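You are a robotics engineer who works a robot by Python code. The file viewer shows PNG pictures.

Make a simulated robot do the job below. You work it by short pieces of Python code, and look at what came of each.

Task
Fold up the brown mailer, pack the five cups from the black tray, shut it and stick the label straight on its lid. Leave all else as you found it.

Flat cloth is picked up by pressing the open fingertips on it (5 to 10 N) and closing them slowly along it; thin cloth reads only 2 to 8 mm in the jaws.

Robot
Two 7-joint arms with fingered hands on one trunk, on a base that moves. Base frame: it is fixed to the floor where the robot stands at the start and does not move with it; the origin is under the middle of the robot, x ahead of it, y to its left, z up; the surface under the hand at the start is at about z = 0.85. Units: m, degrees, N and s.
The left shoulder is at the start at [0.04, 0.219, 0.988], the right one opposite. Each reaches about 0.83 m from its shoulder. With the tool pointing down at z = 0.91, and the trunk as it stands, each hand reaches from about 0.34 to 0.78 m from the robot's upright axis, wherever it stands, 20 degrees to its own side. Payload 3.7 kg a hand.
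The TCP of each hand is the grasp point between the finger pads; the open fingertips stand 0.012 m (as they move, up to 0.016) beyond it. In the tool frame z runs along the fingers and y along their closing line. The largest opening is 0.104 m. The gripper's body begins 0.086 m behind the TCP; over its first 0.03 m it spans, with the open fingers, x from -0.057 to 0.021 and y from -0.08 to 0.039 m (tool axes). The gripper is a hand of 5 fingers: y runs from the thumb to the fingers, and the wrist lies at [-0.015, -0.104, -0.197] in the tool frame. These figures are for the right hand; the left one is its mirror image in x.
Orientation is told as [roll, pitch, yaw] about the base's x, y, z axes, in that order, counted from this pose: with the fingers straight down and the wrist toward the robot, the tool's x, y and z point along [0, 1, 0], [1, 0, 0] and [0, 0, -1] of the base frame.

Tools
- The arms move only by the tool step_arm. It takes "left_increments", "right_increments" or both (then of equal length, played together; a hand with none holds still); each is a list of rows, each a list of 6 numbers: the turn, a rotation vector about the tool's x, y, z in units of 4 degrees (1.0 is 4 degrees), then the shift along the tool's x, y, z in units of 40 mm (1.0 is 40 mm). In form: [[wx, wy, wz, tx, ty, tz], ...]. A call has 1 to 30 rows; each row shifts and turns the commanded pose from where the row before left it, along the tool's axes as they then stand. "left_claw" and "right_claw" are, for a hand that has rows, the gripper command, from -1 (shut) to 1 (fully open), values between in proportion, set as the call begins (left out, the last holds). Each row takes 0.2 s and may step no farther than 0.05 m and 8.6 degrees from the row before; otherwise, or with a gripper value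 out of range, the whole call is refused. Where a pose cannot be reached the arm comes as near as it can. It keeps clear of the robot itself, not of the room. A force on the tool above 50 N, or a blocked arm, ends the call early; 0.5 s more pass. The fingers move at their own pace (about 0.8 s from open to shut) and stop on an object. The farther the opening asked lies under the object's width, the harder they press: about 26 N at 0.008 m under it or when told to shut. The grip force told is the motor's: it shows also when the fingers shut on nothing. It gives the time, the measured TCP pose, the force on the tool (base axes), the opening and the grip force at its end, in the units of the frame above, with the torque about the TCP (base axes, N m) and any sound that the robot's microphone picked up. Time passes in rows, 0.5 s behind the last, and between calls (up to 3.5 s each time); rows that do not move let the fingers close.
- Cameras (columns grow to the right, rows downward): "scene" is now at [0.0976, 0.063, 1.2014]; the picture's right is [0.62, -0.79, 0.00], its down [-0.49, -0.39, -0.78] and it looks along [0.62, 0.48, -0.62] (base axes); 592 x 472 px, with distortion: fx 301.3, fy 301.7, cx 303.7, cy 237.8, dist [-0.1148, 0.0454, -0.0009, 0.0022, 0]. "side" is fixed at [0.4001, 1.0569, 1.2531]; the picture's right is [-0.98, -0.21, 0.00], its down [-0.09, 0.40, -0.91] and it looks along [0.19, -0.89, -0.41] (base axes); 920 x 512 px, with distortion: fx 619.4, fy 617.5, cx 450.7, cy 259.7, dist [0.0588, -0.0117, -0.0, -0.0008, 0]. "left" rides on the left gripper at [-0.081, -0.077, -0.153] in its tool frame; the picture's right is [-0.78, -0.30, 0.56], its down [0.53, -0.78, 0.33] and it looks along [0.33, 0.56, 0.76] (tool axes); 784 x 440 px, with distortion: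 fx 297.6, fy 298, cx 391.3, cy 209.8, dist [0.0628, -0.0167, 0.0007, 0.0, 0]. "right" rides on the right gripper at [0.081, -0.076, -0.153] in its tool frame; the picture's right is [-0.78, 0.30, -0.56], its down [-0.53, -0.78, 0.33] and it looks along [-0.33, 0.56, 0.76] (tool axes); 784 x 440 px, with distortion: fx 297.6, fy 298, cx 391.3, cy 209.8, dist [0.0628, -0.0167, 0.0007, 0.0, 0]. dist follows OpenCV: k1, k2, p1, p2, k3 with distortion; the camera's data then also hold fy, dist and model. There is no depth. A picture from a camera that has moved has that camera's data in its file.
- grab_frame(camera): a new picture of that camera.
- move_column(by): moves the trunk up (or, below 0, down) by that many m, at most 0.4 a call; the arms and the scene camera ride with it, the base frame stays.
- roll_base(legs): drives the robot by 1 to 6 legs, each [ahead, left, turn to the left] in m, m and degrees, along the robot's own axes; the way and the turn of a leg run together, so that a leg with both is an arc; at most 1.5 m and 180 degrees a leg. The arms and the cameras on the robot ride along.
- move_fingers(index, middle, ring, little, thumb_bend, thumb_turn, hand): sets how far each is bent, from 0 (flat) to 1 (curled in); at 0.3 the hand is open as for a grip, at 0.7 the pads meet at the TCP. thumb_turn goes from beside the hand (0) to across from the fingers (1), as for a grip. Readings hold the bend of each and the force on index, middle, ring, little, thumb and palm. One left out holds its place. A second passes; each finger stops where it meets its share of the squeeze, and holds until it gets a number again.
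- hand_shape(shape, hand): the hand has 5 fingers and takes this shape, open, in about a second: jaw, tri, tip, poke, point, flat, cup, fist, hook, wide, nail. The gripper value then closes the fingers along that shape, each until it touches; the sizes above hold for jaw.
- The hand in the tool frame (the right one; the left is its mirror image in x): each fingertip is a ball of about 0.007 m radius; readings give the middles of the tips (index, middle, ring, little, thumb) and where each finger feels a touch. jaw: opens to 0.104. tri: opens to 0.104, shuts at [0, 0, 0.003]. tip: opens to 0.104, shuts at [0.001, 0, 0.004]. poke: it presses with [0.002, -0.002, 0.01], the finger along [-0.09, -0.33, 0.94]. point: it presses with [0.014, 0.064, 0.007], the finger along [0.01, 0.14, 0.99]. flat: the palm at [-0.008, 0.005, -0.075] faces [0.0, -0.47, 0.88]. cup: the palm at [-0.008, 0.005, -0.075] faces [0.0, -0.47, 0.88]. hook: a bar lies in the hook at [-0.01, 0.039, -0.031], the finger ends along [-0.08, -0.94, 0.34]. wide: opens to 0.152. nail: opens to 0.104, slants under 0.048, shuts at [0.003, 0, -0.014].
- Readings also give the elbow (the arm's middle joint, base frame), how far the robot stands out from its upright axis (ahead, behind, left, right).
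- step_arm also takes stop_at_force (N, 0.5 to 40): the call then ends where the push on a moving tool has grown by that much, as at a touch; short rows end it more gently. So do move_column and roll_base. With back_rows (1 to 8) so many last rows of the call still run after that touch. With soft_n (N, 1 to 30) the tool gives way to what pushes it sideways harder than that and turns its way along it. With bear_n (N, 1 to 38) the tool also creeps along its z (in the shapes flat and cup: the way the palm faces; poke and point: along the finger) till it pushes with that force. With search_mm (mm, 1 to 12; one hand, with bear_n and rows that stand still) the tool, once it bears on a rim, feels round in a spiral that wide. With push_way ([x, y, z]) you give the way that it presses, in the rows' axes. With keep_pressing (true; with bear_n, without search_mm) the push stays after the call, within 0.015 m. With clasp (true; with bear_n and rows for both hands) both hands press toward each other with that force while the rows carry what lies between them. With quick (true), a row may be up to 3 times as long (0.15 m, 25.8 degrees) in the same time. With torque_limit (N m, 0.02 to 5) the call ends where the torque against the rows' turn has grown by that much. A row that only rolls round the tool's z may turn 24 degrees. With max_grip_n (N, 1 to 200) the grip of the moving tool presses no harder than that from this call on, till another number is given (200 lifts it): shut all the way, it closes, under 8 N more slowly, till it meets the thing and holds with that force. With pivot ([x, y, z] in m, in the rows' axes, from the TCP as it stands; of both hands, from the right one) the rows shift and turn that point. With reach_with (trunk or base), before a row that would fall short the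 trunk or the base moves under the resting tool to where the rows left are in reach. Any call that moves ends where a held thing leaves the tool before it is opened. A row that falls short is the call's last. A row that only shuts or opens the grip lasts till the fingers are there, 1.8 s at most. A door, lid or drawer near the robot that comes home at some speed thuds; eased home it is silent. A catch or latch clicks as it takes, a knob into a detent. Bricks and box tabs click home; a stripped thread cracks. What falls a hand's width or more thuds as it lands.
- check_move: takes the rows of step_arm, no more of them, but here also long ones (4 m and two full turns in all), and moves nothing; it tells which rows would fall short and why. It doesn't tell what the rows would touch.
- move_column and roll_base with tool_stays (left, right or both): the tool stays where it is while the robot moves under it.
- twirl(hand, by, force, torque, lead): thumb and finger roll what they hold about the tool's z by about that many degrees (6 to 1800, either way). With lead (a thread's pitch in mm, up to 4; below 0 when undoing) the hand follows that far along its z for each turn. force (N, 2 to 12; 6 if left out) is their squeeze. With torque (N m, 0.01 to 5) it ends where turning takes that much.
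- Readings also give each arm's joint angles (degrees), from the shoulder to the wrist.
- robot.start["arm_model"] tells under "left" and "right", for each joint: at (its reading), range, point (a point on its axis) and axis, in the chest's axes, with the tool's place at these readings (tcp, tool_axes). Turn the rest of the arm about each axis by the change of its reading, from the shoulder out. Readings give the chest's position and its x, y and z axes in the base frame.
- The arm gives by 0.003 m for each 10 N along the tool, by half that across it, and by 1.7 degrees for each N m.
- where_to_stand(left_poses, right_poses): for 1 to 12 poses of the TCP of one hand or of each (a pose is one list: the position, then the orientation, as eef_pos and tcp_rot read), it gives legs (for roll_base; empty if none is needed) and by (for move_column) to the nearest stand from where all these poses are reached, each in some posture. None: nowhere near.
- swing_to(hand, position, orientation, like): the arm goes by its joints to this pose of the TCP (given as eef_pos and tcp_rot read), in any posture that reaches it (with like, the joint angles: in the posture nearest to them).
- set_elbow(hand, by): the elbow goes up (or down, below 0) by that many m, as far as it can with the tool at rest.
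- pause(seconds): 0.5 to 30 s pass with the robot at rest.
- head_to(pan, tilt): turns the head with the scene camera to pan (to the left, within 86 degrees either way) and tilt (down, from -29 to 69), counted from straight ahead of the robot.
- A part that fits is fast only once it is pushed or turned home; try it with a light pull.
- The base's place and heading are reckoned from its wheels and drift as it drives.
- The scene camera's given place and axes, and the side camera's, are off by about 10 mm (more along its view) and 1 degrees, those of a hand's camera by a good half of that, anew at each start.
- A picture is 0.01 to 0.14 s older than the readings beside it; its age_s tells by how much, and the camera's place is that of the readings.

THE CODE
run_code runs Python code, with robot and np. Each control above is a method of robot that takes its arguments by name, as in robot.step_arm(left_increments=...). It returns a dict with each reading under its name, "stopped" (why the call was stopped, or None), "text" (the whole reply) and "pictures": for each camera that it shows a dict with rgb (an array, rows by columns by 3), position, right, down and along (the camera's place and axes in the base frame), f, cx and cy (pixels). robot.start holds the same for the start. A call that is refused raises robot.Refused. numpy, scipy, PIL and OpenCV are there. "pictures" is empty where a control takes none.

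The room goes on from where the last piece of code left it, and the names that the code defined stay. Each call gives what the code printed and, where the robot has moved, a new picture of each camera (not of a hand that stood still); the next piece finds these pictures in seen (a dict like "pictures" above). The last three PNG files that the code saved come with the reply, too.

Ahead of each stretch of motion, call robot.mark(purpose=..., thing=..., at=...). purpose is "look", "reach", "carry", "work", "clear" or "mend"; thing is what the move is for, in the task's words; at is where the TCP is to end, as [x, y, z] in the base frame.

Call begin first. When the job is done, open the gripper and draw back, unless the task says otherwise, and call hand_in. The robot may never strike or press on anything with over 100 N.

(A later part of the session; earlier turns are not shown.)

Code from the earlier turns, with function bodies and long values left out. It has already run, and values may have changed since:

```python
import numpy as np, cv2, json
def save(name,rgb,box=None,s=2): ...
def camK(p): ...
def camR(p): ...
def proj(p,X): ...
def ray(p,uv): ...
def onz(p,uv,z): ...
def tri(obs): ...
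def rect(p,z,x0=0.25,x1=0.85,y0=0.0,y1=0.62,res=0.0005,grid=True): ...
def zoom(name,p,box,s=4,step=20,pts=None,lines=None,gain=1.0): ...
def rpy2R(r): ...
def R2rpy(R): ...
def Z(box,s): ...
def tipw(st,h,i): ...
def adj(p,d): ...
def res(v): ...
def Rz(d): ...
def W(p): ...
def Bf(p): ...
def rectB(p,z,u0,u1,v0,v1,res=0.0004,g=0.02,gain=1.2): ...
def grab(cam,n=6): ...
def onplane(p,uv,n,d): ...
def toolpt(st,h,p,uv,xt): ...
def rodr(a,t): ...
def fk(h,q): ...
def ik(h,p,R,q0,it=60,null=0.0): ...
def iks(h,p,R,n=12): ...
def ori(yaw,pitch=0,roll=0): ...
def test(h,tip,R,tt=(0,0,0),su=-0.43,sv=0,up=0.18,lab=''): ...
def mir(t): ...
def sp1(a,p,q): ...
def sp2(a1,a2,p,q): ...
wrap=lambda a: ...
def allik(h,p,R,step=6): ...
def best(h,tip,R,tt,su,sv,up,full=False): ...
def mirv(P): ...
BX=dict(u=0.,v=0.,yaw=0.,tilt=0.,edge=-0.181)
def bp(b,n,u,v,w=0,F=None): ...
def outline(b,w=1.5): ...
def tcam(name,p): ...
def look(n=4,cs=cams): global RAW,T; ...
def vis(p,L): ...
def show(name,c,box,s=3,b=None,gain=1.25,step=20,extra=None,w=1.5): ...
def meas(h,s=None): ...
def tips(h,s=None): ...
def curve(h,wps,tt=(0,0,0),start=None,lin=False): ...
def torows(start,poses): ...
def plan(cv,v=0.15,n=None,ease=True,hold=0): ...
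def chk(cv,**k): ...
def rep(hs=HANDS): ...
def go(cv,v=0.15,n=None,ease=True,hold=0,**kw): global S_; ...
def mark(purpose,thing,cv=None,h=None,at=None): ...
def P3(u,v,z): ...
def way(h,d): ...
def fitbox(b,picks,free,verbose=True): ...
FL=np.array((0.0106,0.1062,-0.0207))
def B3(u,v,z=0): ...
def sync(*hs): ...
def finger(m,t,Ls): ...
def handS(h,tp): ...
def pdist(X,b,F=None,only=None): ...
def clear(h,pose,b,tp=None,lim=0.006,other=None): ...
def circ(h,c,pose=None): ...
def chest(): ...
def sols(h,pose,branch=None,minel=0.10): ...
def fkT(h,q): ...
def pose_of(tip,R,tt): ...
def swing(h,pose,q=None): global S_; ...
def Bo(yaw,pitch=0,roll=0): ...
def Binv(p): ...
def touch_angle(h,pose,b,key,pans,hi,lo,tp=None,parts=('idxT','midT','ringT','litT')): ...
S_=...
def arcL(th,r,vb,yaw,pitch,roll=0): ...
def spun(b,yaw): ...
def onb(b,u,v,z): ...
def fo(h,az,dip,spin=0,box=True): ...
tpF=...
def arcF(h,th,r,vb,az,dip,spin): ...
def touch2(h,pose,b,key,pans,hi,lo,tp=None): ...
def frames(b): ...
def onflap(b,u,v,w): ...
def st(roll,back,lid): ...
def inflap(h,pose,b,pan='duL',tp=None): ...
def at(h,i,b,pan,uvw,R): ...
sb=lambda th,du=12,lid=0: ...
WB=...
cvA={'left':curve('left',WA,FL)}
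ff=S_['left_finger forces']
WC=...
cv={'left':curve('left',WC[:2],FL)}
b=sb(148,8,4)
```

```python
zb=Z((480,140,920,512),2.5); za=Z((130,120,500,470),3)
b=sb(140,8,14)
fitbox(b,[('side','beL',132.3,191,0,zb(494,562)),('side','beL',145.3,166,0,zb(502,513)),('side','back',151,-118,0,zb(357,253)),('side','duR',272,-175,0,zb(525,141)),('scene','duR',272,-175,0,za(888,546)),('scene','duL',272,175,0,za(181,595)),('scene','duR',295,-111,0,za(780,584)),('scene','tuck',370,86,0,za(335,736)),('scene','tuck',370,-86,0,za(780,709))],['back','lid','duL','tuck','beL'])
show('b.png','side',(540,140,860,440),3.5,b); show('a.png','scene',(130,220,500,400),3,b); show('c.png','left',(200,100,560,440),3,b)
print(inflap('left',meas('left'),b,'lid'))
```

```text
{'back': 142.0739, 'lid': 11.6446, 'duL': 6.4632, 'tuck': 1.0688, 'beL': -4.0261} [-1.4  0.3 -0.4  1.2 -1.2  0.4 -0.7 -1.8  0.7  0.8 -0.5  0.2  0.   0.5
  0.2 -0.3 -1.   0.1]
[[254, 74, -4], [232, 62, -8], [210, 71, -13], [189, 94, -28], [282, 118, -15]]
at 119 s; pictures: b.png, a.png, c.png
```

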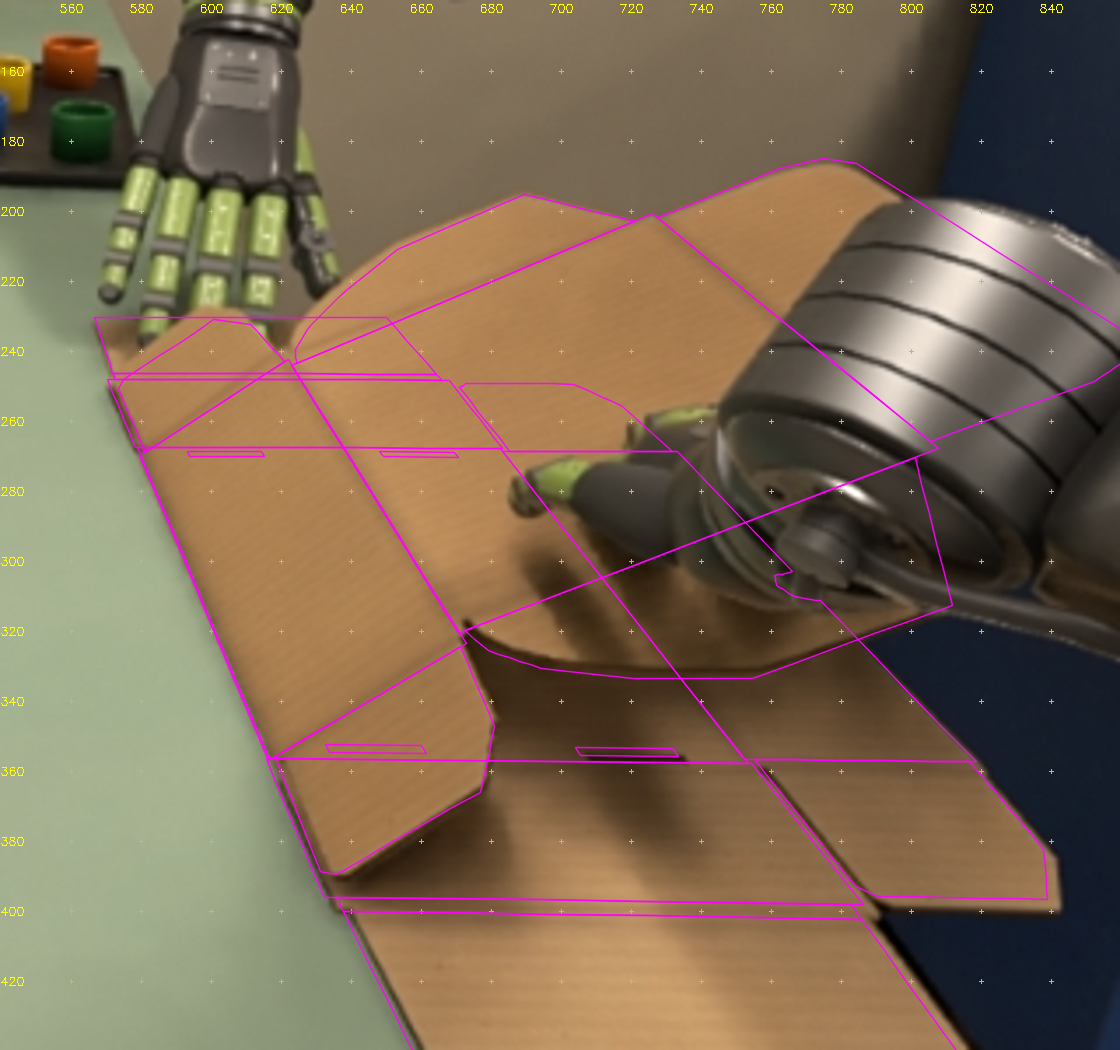

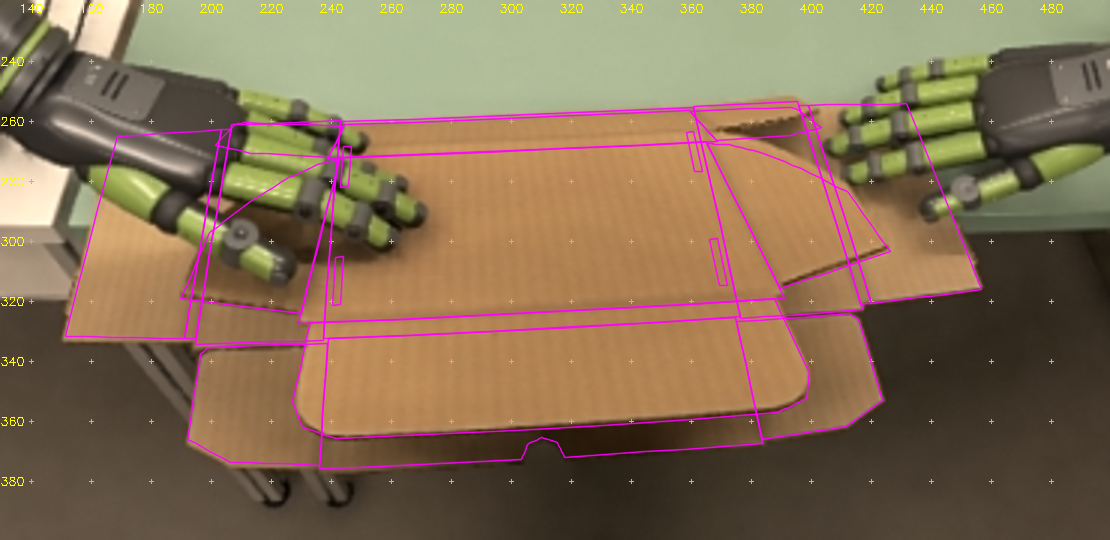

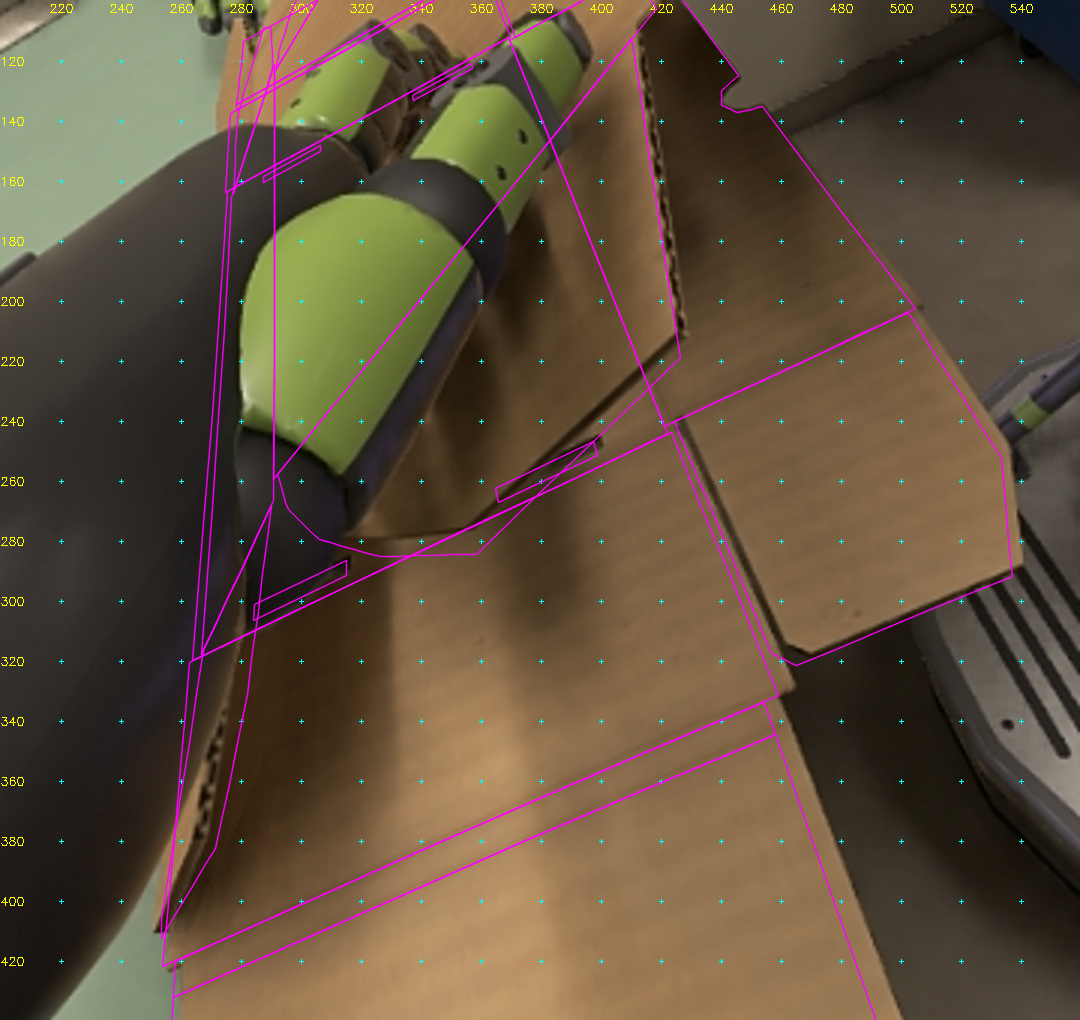

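```python
WR=[at('left',0,sb(124,8,5),'lid',(290,82,-9),fo('left',-108,24,38)),at('left',0,sb(102,8,4),'lid',(298,85,-9),fo('left',-108,21,47)),at('left',0,sb(80,8,3),'lid',(292,90,-9),fo('left',-103,20,48))]
cv={'left':curve('left',WR,FL)}; r=chk(cv,v=0.14)
mark('work','brown mailer back wall',cv); go(cv,v=0.14,hold=2); print(S_['left_touch'],S_['left_mean force']); b=sb(80,8,3)
look(4); show('a.png','scene',(130,60,500,420),3,b); show('b.png','side',(420,40,920,512),2,b)
```

```text
rows 9 every row is in reach
left fingertips at the last pose, as now bent (base frame): [[0.393, 0.396, 1.063], [0.409, 0.389, 1.046], [0.419, 0.404, 1.029], [0.434, 0.435, 1.021], [0.367, 0.432, 1.093]]
t 120.9 stopped: None {}
  left tcp [-101.   146.8  174.4] err [-1.9 -0.2  0.5] 0.2deg F [ 0.7 -0.3  0.4] ff [0.3, 0.0, 0.1, 0.0, 0.1, 0.0] open 0.0 q [69, 32, -45, 58, 120, -106, -26] elb z 0.21
  right tcp [-159.  -340.9  -10.7] err [ 2.3  4.9 12. ] 4.5deg F [-1.1 -0.1 21.3] ff [0.1, 21.5, 0.1, 0.0, 0.0, 0.0] open 0.0 q [95, 74, -116, 99, 124, -48, -74] elb z 0.30
Traceback (most recent call last):
  File "code77", line 3, in <module>
    mark('work','brown mailer back wall',cv); go(cv,v=0.14,hold=2); print(S_['left_touch'],S_['left_mean force']); b=sb(80,8,3)
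                                                                          ~~^^^^^^^^^^^^^^
KeyError: 'left_touch'
at 121 s; pictures: scene, left, side
```

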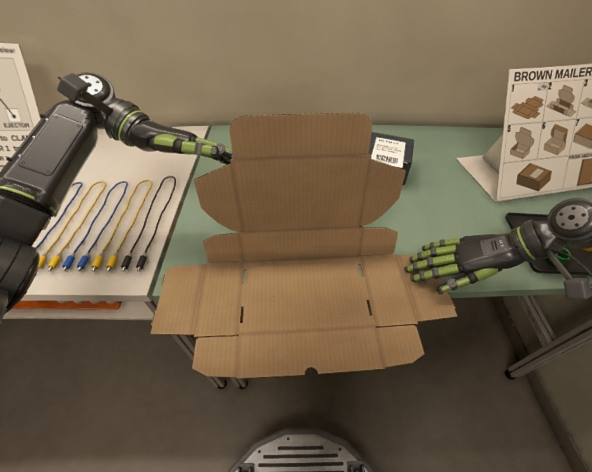

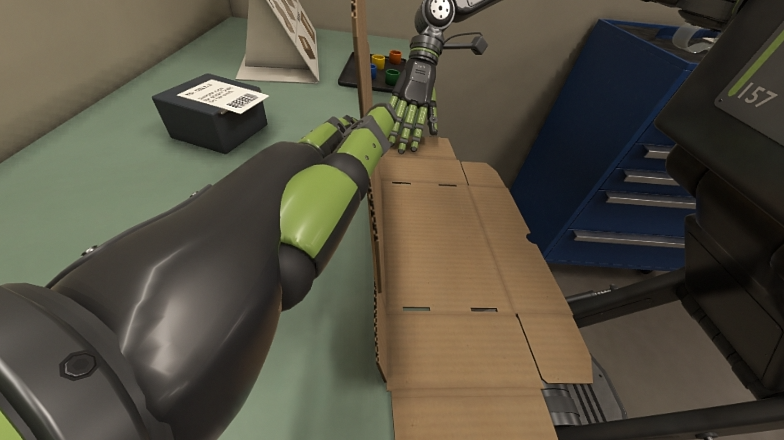

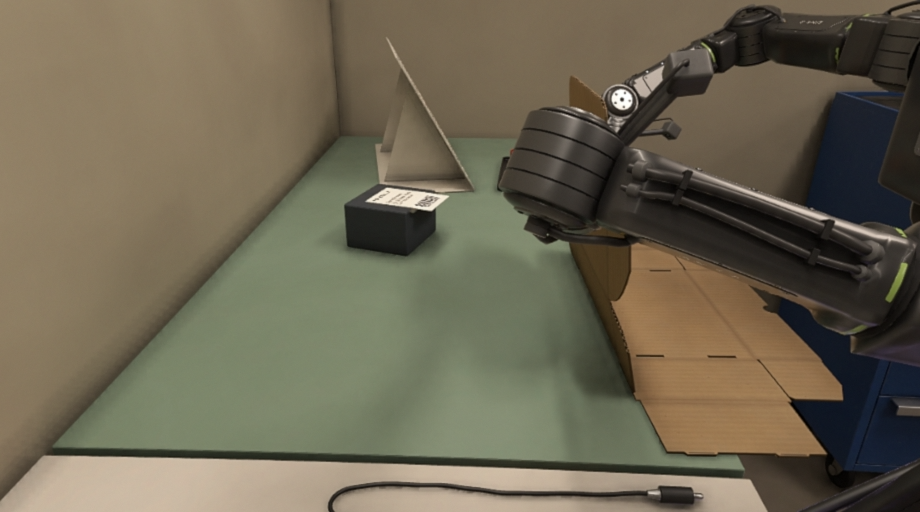

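```python
print(S_['left_finger forces'],S_['left_mean force'],S_['left_ft_torque']); b=sb(78,8,5)
look(6); show('a.png','scene',(130,60,500,420),3,b); show('b.png','left',(250,0,620,440),2.5,b)
```

```text
[0.3, 0.0, 0.1, 0.0, 0.1, 0.0] [0.59, 0.19, -0.33] [0.03, 0.02, 0.02]
at 121 s; pictures: a.png, b.png
```

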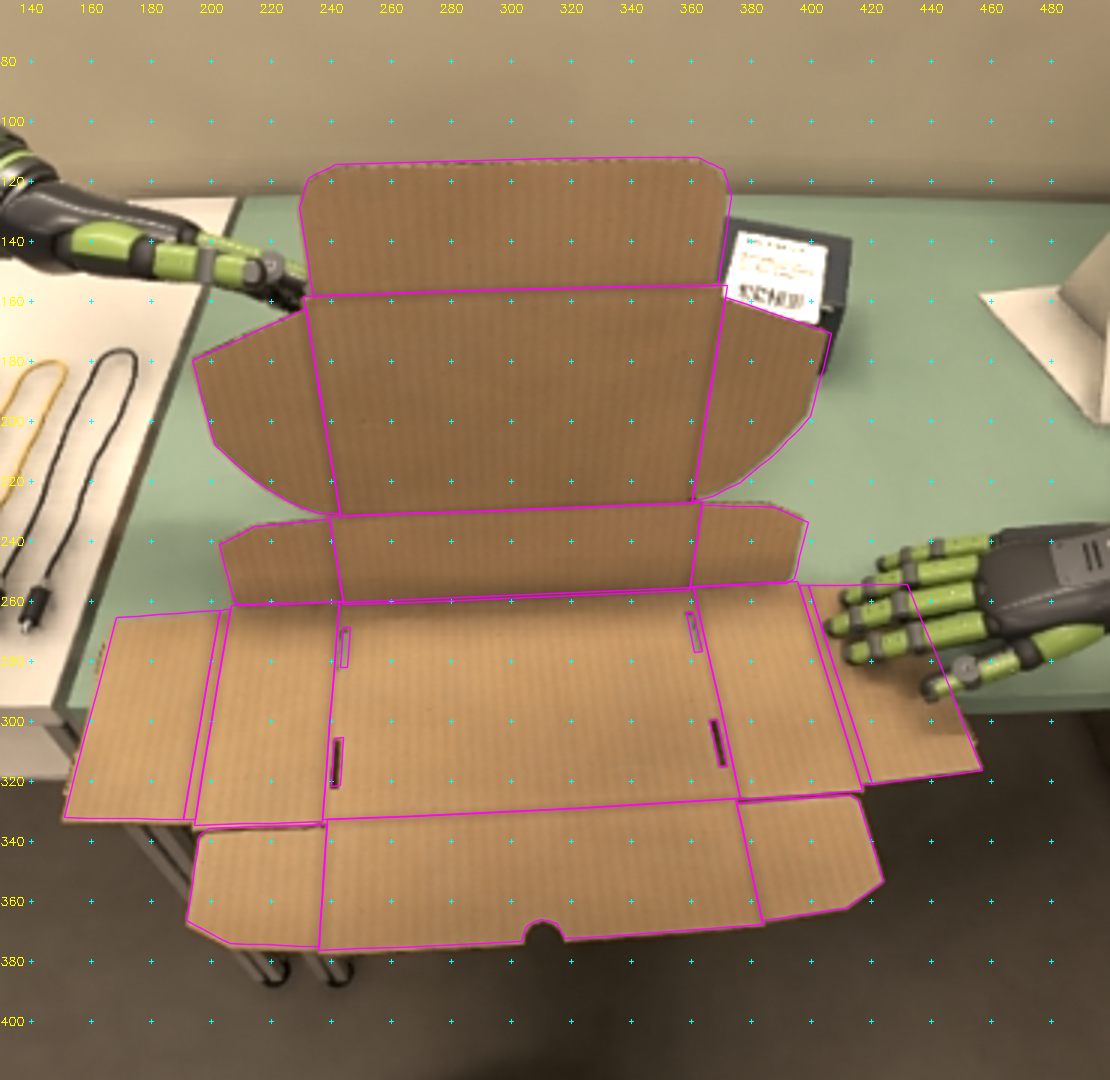

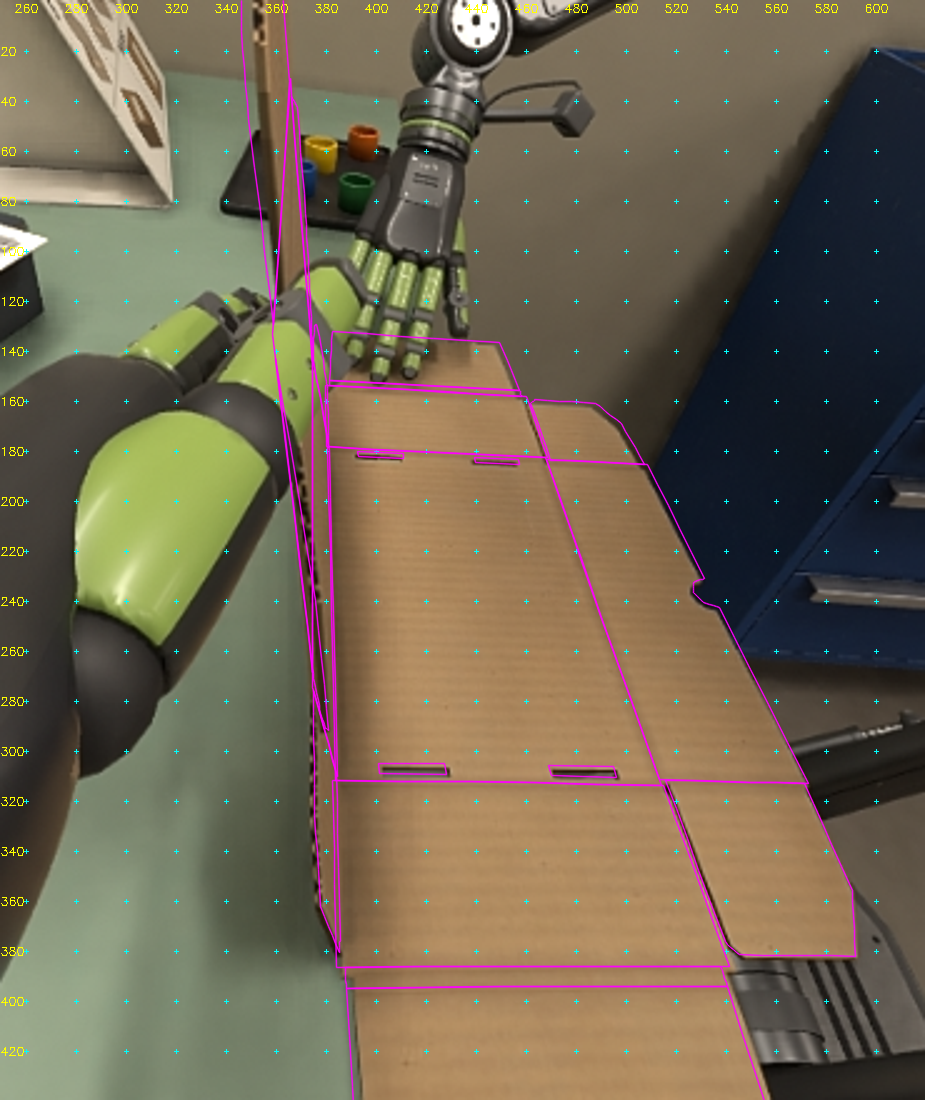

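```python
def tch(h): return S_.get(h+'_touch')
WD=[at('left',0,sb(103,8,5),'lid',(300,85,-9),fo('left',-108,21,47)),at('left',0,sb(122,8,6),'lid',(275,78,-9),fo('left',-108,25,42)),at('left',1,sb(133,8,7),'lid',(215,60,-10),fo('left',-104,29,36)),at('left',1,sb(147,8,5),'lid',(168,58,-9),fo('left',-98,33,30))]
cv={'left':curve('left',WD,FL)}; r=chk(cv,v=0.12)
for s in np.linspace(0.5,1,6):
    pose=cv['left'][0](s); t2=touch2('left',pose,sb(100,8,6),'back',['back','lid','tuck','duL','beL'],175,90,tpF['left']); print(round(s,2),t2,clear('left',pose,sb(t2[0],8,6),tp=tpF['left'],lim=0.006))
if 'every row' in r['text']:
    mark('work','brown mailer back wall',cv); go(cv,v=0.12,hold=2); print(tch('left'),S_['left_mean force']); b=sb(143,6,7)
    look(4); show('a.png','scene',(130,200,500,400),3,b); show('b.png','side',(540,140,860,440),3.5,b)
```

```text
rows 12 every row is in reach
left fingertips at the last pose, as now bent (base frame): [[0.266, 0.344, 0.919], [0.286, 0.341, 0.905], [0.301, 0.358, 0.896], [0.319, 0.388, 0.901], [0.235, 0.375, 0.949]]
0.5 (113.0, 'idxT', 'lid', [293, 82, -8]) {'idxT/lid': -1, 'idxT/tuck': 3}
0.6 (120.0, 'idxT', 'lid', [279, 79, -7]) {'idxT/lid': -2, 'midT/lid': 4}
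0.7 (126.0, 'idxT', 'lid', [261, 74, -8]) {'idxT/lid': -1, 'midT/lid': 4}
0.8 (133.0, 'idxT', 'lid', [241, 68, -8]) {'idxT/lid': -1, 'midT/lid': 2}
0.9 (140.0, 'idxT', 'lid', [219, 66, -9]) {'idxT/lid': 0, 'midT/lid': 1, 'ringT/lid': 5}
1.0 (146.0, 'midT', 'lid', [168, 58, -8]) {'ringT/back': 2, 'idxT/lid': -1, 'midT/lid': -1, 'ringT/lid': 2}
t 124.2 stopped: None {}
  left tcp [-215.6  123.2   40.8] err [-0.4 -0.1  3. ] 1.4deg F [ 0.2 -0.2  7. ] ff [2.1, 4.3, 0.1, 0.0, 0.0, 0.0] open 0.0 q [45, 50, -46, 104, 107, -79, -29] elb z 0.15
  right tcp [-159.2 -341.4  -11.7] err [ 2.1  4.4 11. ] 4.5deg F [-0.4  0.6 20.9] ff [0.0, 21.2, 0.0, 0.0, 0.0, 0.1] open 0.0 q [95, 74, -116, 100, 124, -49, -74] elb z 0.30
[[-0.0117, 0.0964, -0.0206], [0.0096, 0.1087, -0.0176], None, None, None] [-0.75, 0.46, 7.65]
at 125 s; pictures: scene, left, side, a.png, b.png
```

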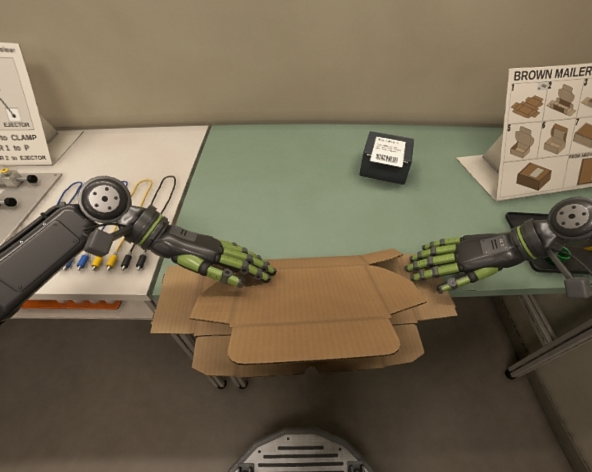

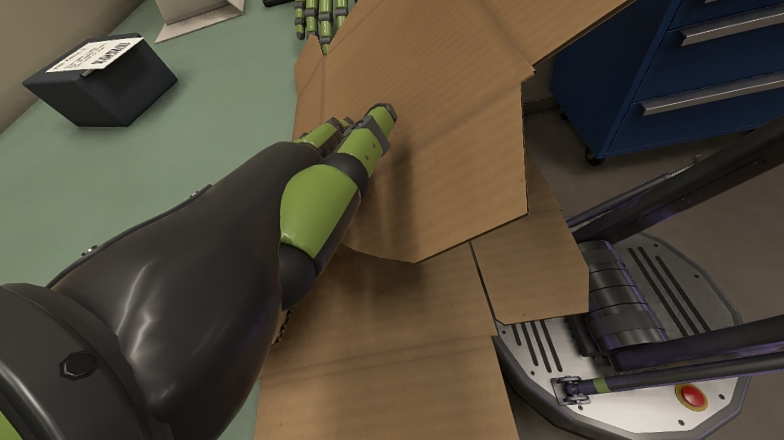

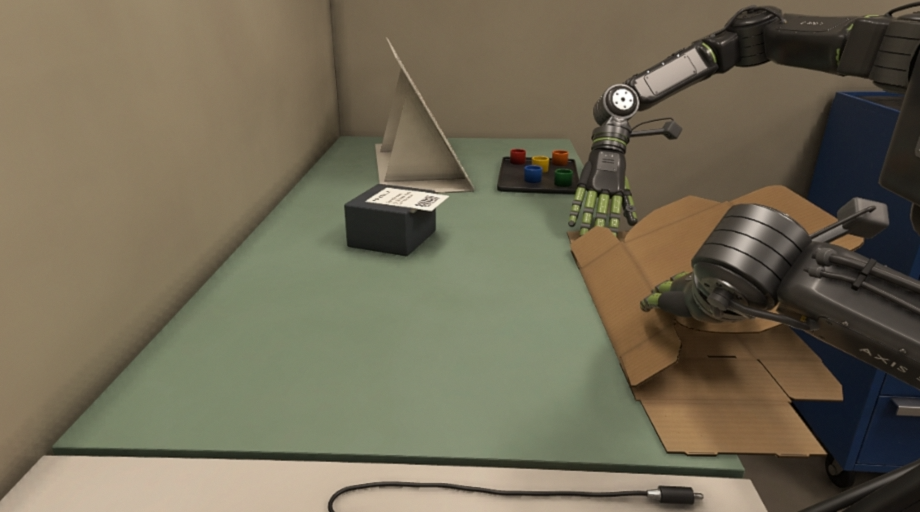

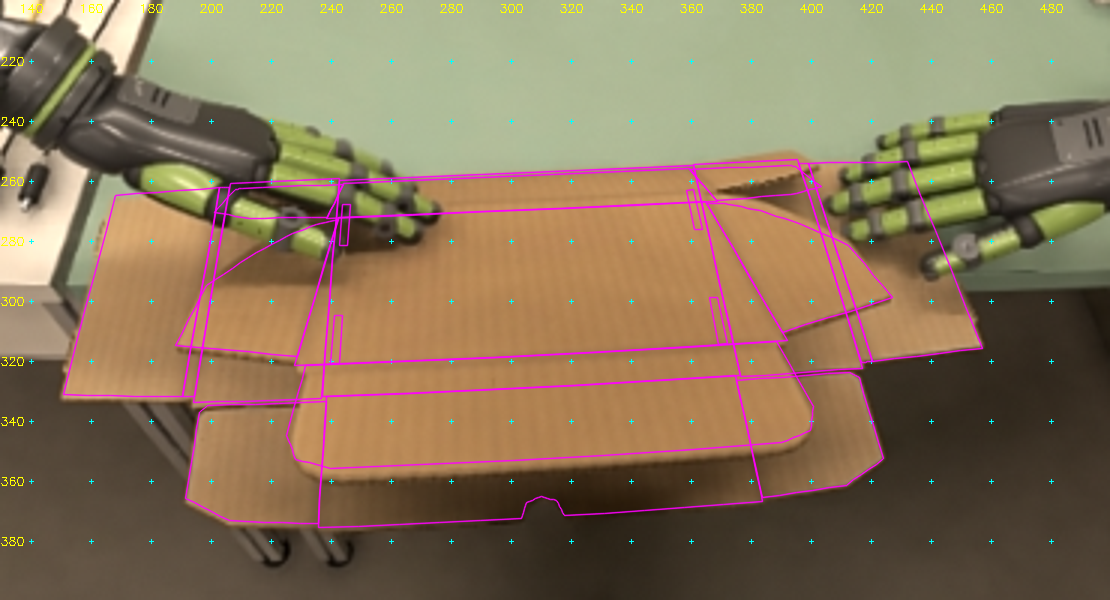

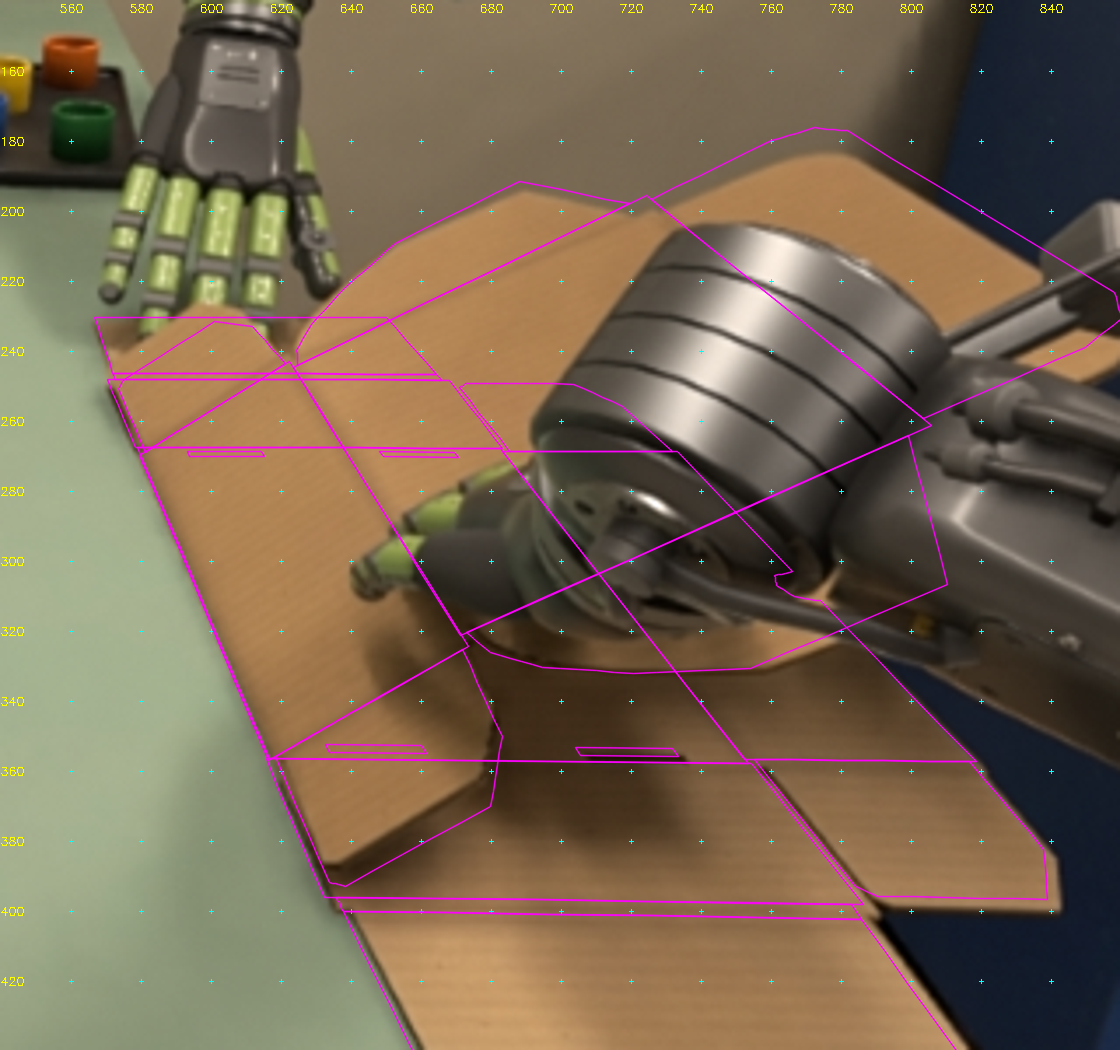

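```python
WE=[at('left',1,sb(128,6,6),'lid',(195,72,-9),fo('left',-103,28,34)),at('left',0,sb(104,6,5),'lid',(238,108,-9),fo('left',-106,21,40)),at('left',0,sb(80,8,4),'duL',(238,146,-9),fo('left',-98,16,30)),
    at('left',0,sb(58,8,3),'duL',(232,156,-9),fo('left',-88,13,20)),at('left',0,sb(55,6,3),'duL',(226,198,-10),fo('left',-84,15,14))]
cv={'left':curve('left',WE,FL)}; r=chk(cv,v=0.14)
for s in np.linspace(0.05,0.9,16):
    pose=cv['left'][0](s); t2=touch2('left',pose,sb(100,7,5),'back',['back','lid','tuck','duL','beL'],160,50,tpF['left']); print(round(s,2),t2,inflap('left',pose,sb(t2[0] if t2 else 57,7,5))[4])
```

```text
rows 11 every row is in reach
left fingertips at the last pose, as now bent (base frame): [[0.412, 0.511, 0.973], [0.437, 0.508, 0.97], [0.453, 0.525, 0.965], [0.465, 0.557, 0.962], [0.37, 0.543, 0.986]]
0.05 (140.0, 'idxT', 'lid', [202, 70, -8]) [237, 105, -21]
0.11 (134.0, 'idxT', 'lid', [212, 76, -9]) [246, 113, -20]
0.16 (128.0, 'idxT', 'lid', [221, 83, -7]) [255, 122, -15]
0.22 (122.0, 'idxT', 'lid', [228, 89, -7]) [261, 129, -13]
0.28 (115.0, 'idxT', 'lid', [233, 95, -6]) [266, 136, -10]
0.33 (109.0, 'idxT', 'lid', [237, 101, -8]) [269, 143, -10]
0.39 (103.0, 'idxT', 'lid', [238, 108, -7]) [269, 151, -7]
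0.45 (100.0, 'thbT', 'duL', [266, 160, -8]) [266, 160, -8]
0.5 (96.0, 'thbT', 'duL', [263, 170, -8]) [263, 170, -8]
0.56 (91.0, 'thbT', 'duL', [260, 180, -6]) [260, 180, -6]
0.62 (82.0, 'idxT', 'duL', [237, 143, -8]) [257, 190, 8]
0.67 (76.0, 'idxT', 'duL', [238, 148, -7]) [254, 195, 13]
0.73 (69.0, 'idxT', 'duL', [237, 150, -8]) [246, 197, 15]
0.79 (62.0, 'idxT', 'duL', [235, 151, -9]) [239, 198, 17]
0.84 (58.0, 'idx', 'duL', [243, 170, -9]) [231, 201, 17]
0.9 (56.0, 'idxT', 'duL', [234, 172, -8]) [226, 210, 19]
at 125 s; pictures: scene, side
```

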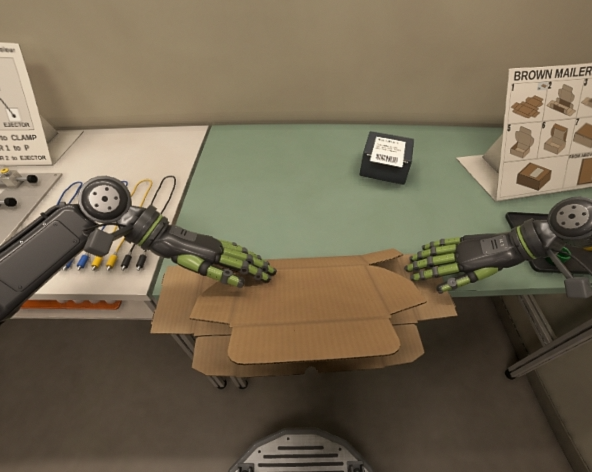

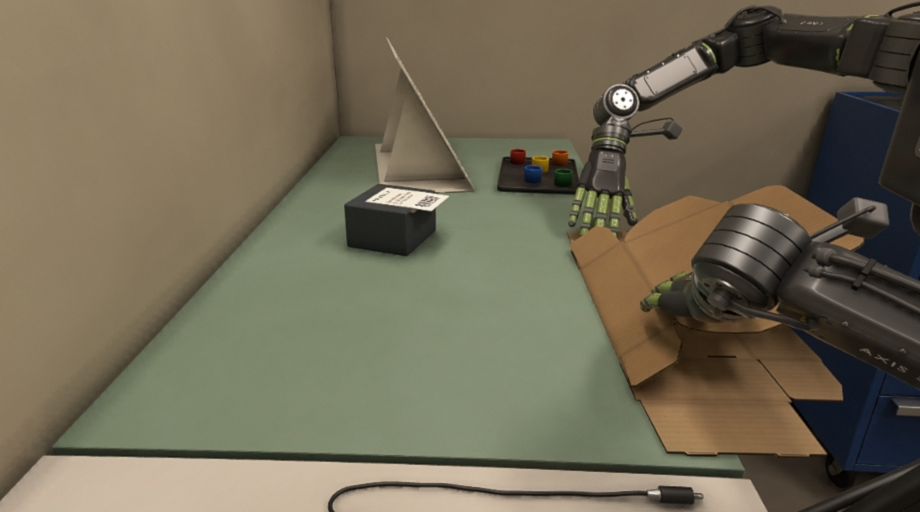

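```python
WE=[at('left',1,sb(128,6,6),'lid',(195,70,-9),fo('left',-103,28,34)),at('left',0,sb(104,6,5),'lid',(245,88,-9),fo('left',-107,21,42)),at('left',0,sb(82,7,4),'lid',(246,112,-9),fo('left',-101,17,36)),at('left',0,sb(66,8,3),'duL',(238,148,-9),fo('left',-92,14,26)),
    at('left',0,sb(56,6,3),'duL',(228,196,-10),fo('left',-86,16,16))]
WF=[(B3(100,200,118),fo('left',-84,24,8)),(B3(42,120,85),fo('left',-80,34,4)),(B3(36,22,42),fo('left',-74,42,0))]
cv={'left':curve('left',WE+WF,FL)}; r=chk(cv,v=0.16)
for s in np.linspace(0.55,1,10):
    pose=cv['left'][0](s); print(round(s,2),np.round(Binv(pose[0]+pose[1]@FL)),clear('left',pose,sb(60,7,4),tp=tpF['left'],lim=0.012))
if 'every row' in r['text']:
    mark('clear','brown mailer back wall',cv); go(cv,v=0.16); b=sb(57,6,3)
    look(4); show('a.png','scene',(130,60,500,420),3,b); show('b.png','side',(420,60,920,512),2,b)
```

```text
rows 19 every row is in reach
left fingertips at the last pose, as now bent (base frame): [[0.301, 0.312, 0.893], [0.325, 0.312, 0.89], [0.341, 0.33, 0.895], [0.35, 0.36, 0.908], [0.257, 0.331, 0.919]]
0.55 [166. 194. 121.] {}
0.6 [128. 198. 120.] {}
0.65 [ 98. 200. 118.] {}
0.7 [ 76. 188. 111.] {}
0.75 [ 56. 161. 101.] {}
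0.8 [ 44. 131.  89.] {}
0.85 [ 41. 105.  78.] {}
0.9 [39. 78. 67.] {}
0.95 [37. 51. 55.] {}
1.0 [36. 22. 42.] {}
t 129.5 stopped: None {}
  left tcp [-184.8   87.9   24. ] err [-0.6 -0.6 -1. ] 0.4deg F [-0.6 -0.2  0.4] ff [0.1, 0.0, 0.1, 0.1, 0.0, 0.0] open 0.0 q [47, 47, -51, 119, 74, -73, -13] elb z 0.15
  right tcp [-159.  -341.9  -12.1] err [ 2.3  3.9 10.6] 4.4deg F [ 0.1  0.5 21.4] ff [0.0, 21.2, 0.1, 0.0, 0.0, 0.1] open 0.0 q [95, 74, -116, 100, 124, -49, -74] elb z 0.30
at 130 s; pictures: scene, left, side, a.png, b.png
```

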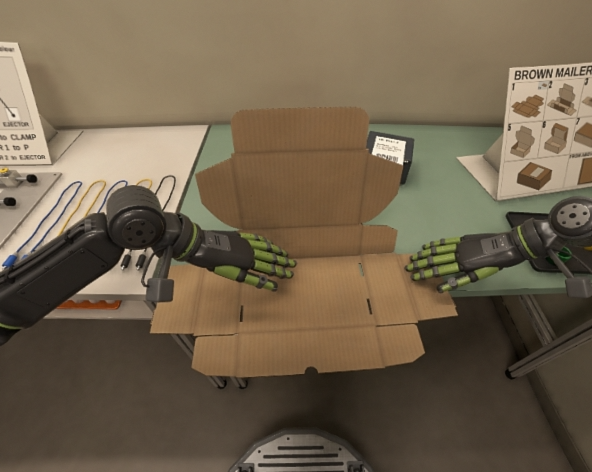

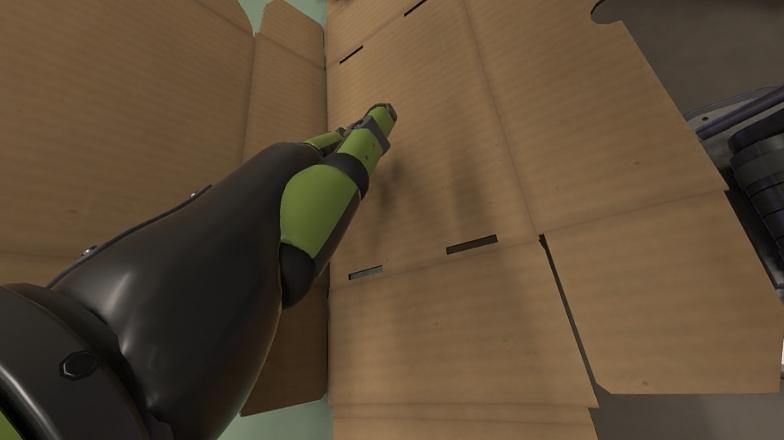

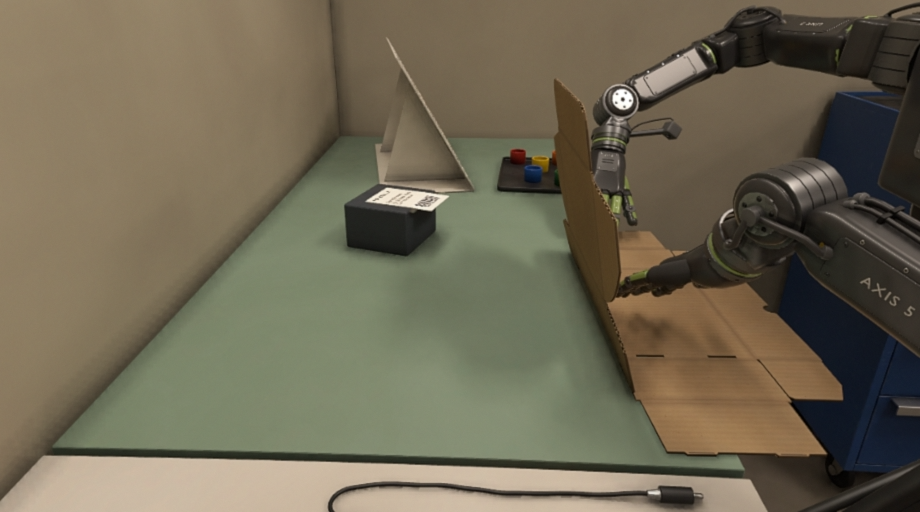

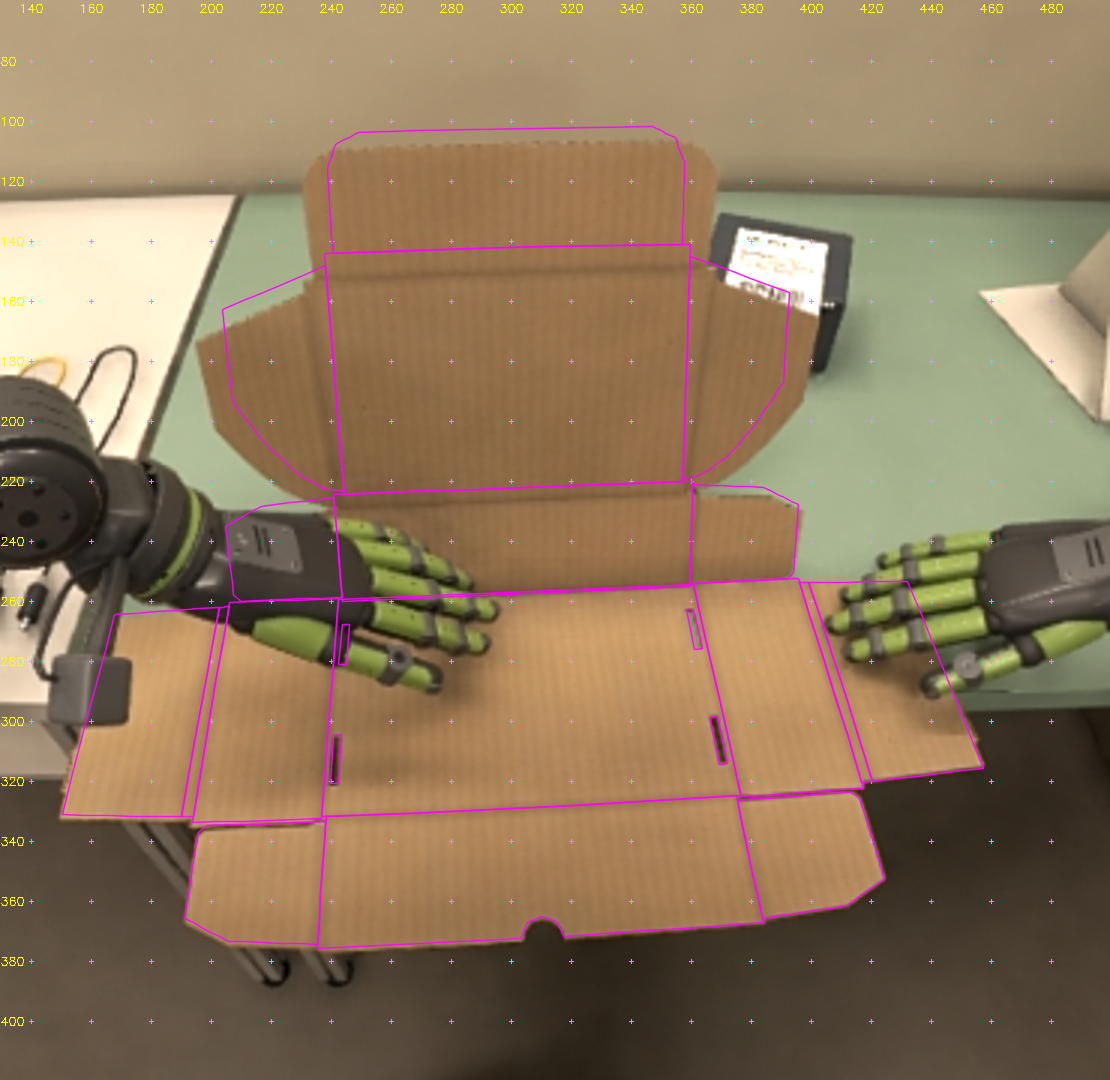

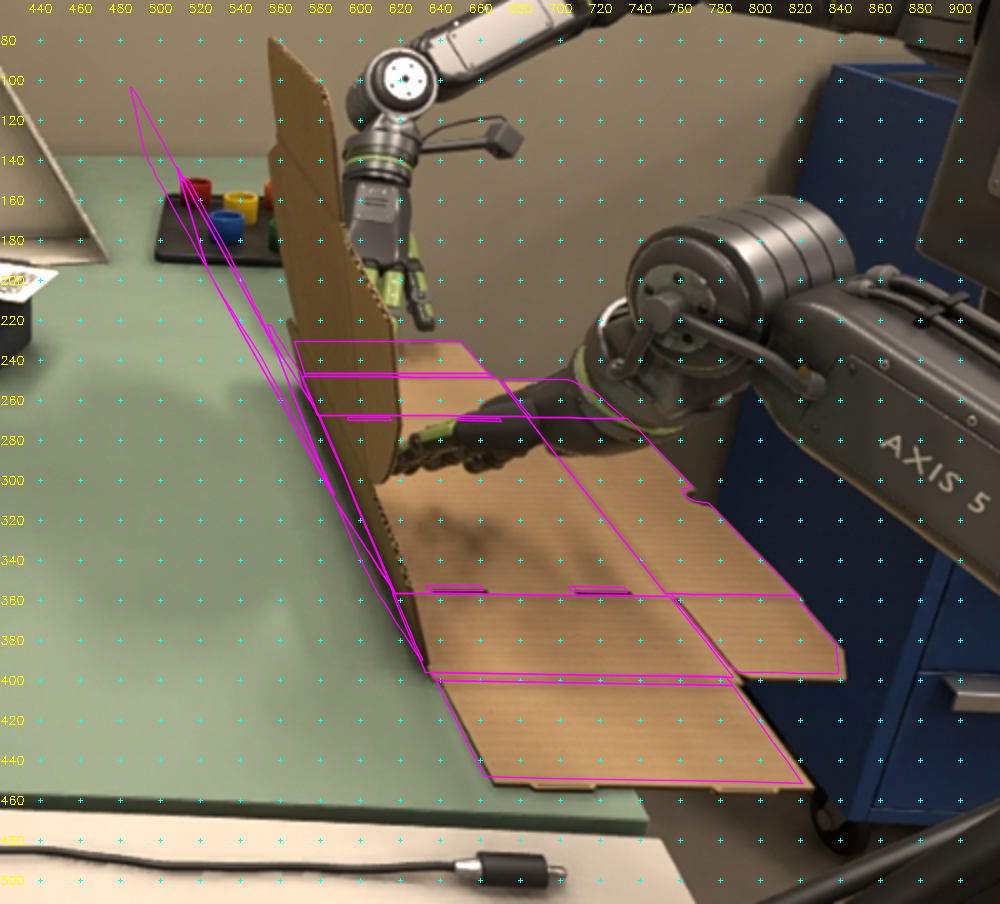

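```python
za=Z((130,60,500,420),3); zb=Z((420,60,920,512),2)
BX.update(back=71,lid=7,duL=7,tuck=0)
fitbox(BX,[('scene','inL',-71.3,272.6,0,za(60,818)),('scene','inR',-71.3,-272.6,0,za(984,766)),('scene','front',-139,0,0,za(541,917)),('scene','duL',272,175,0,za(196,343)),('scene','duR',272,-175,0,za(818,316)),
  ('scene','lid',151,-111,0,za(692,494)),('scene','beR',132.3,-191,0,za(798,508)),('side','tuck',370,-86,0,zb(270,39)),('side','beL',132.3,191,0,zb(403,584)),('side','duL',272,175,0,zb(384,308))],['u','v','yaw','back','lid','duL'])
show('a.png','scene',(130,60,500,420),3,BX); show('b.png','side',(500,60,720,420),3,BX); show('c.png','left',(0,0,784,440),1.5,BX)
```

```text
{'u': -0.1749, 'v': -0.0331, 'yaw': 2.9297, 'back': 71.6279, 'lid': 8.443, 'duL': 6.1392} [ 1.  -0.2 -0.6  0.4  0.3 -0.  -0.1 -0.6  1.1 -0.1 -1.5 -1.1  1.8  1.
 -0.3 -3.3  0.1  0.8  0.4  6. ]
at 130 s; pictures: a.png, b.png, c.png
```

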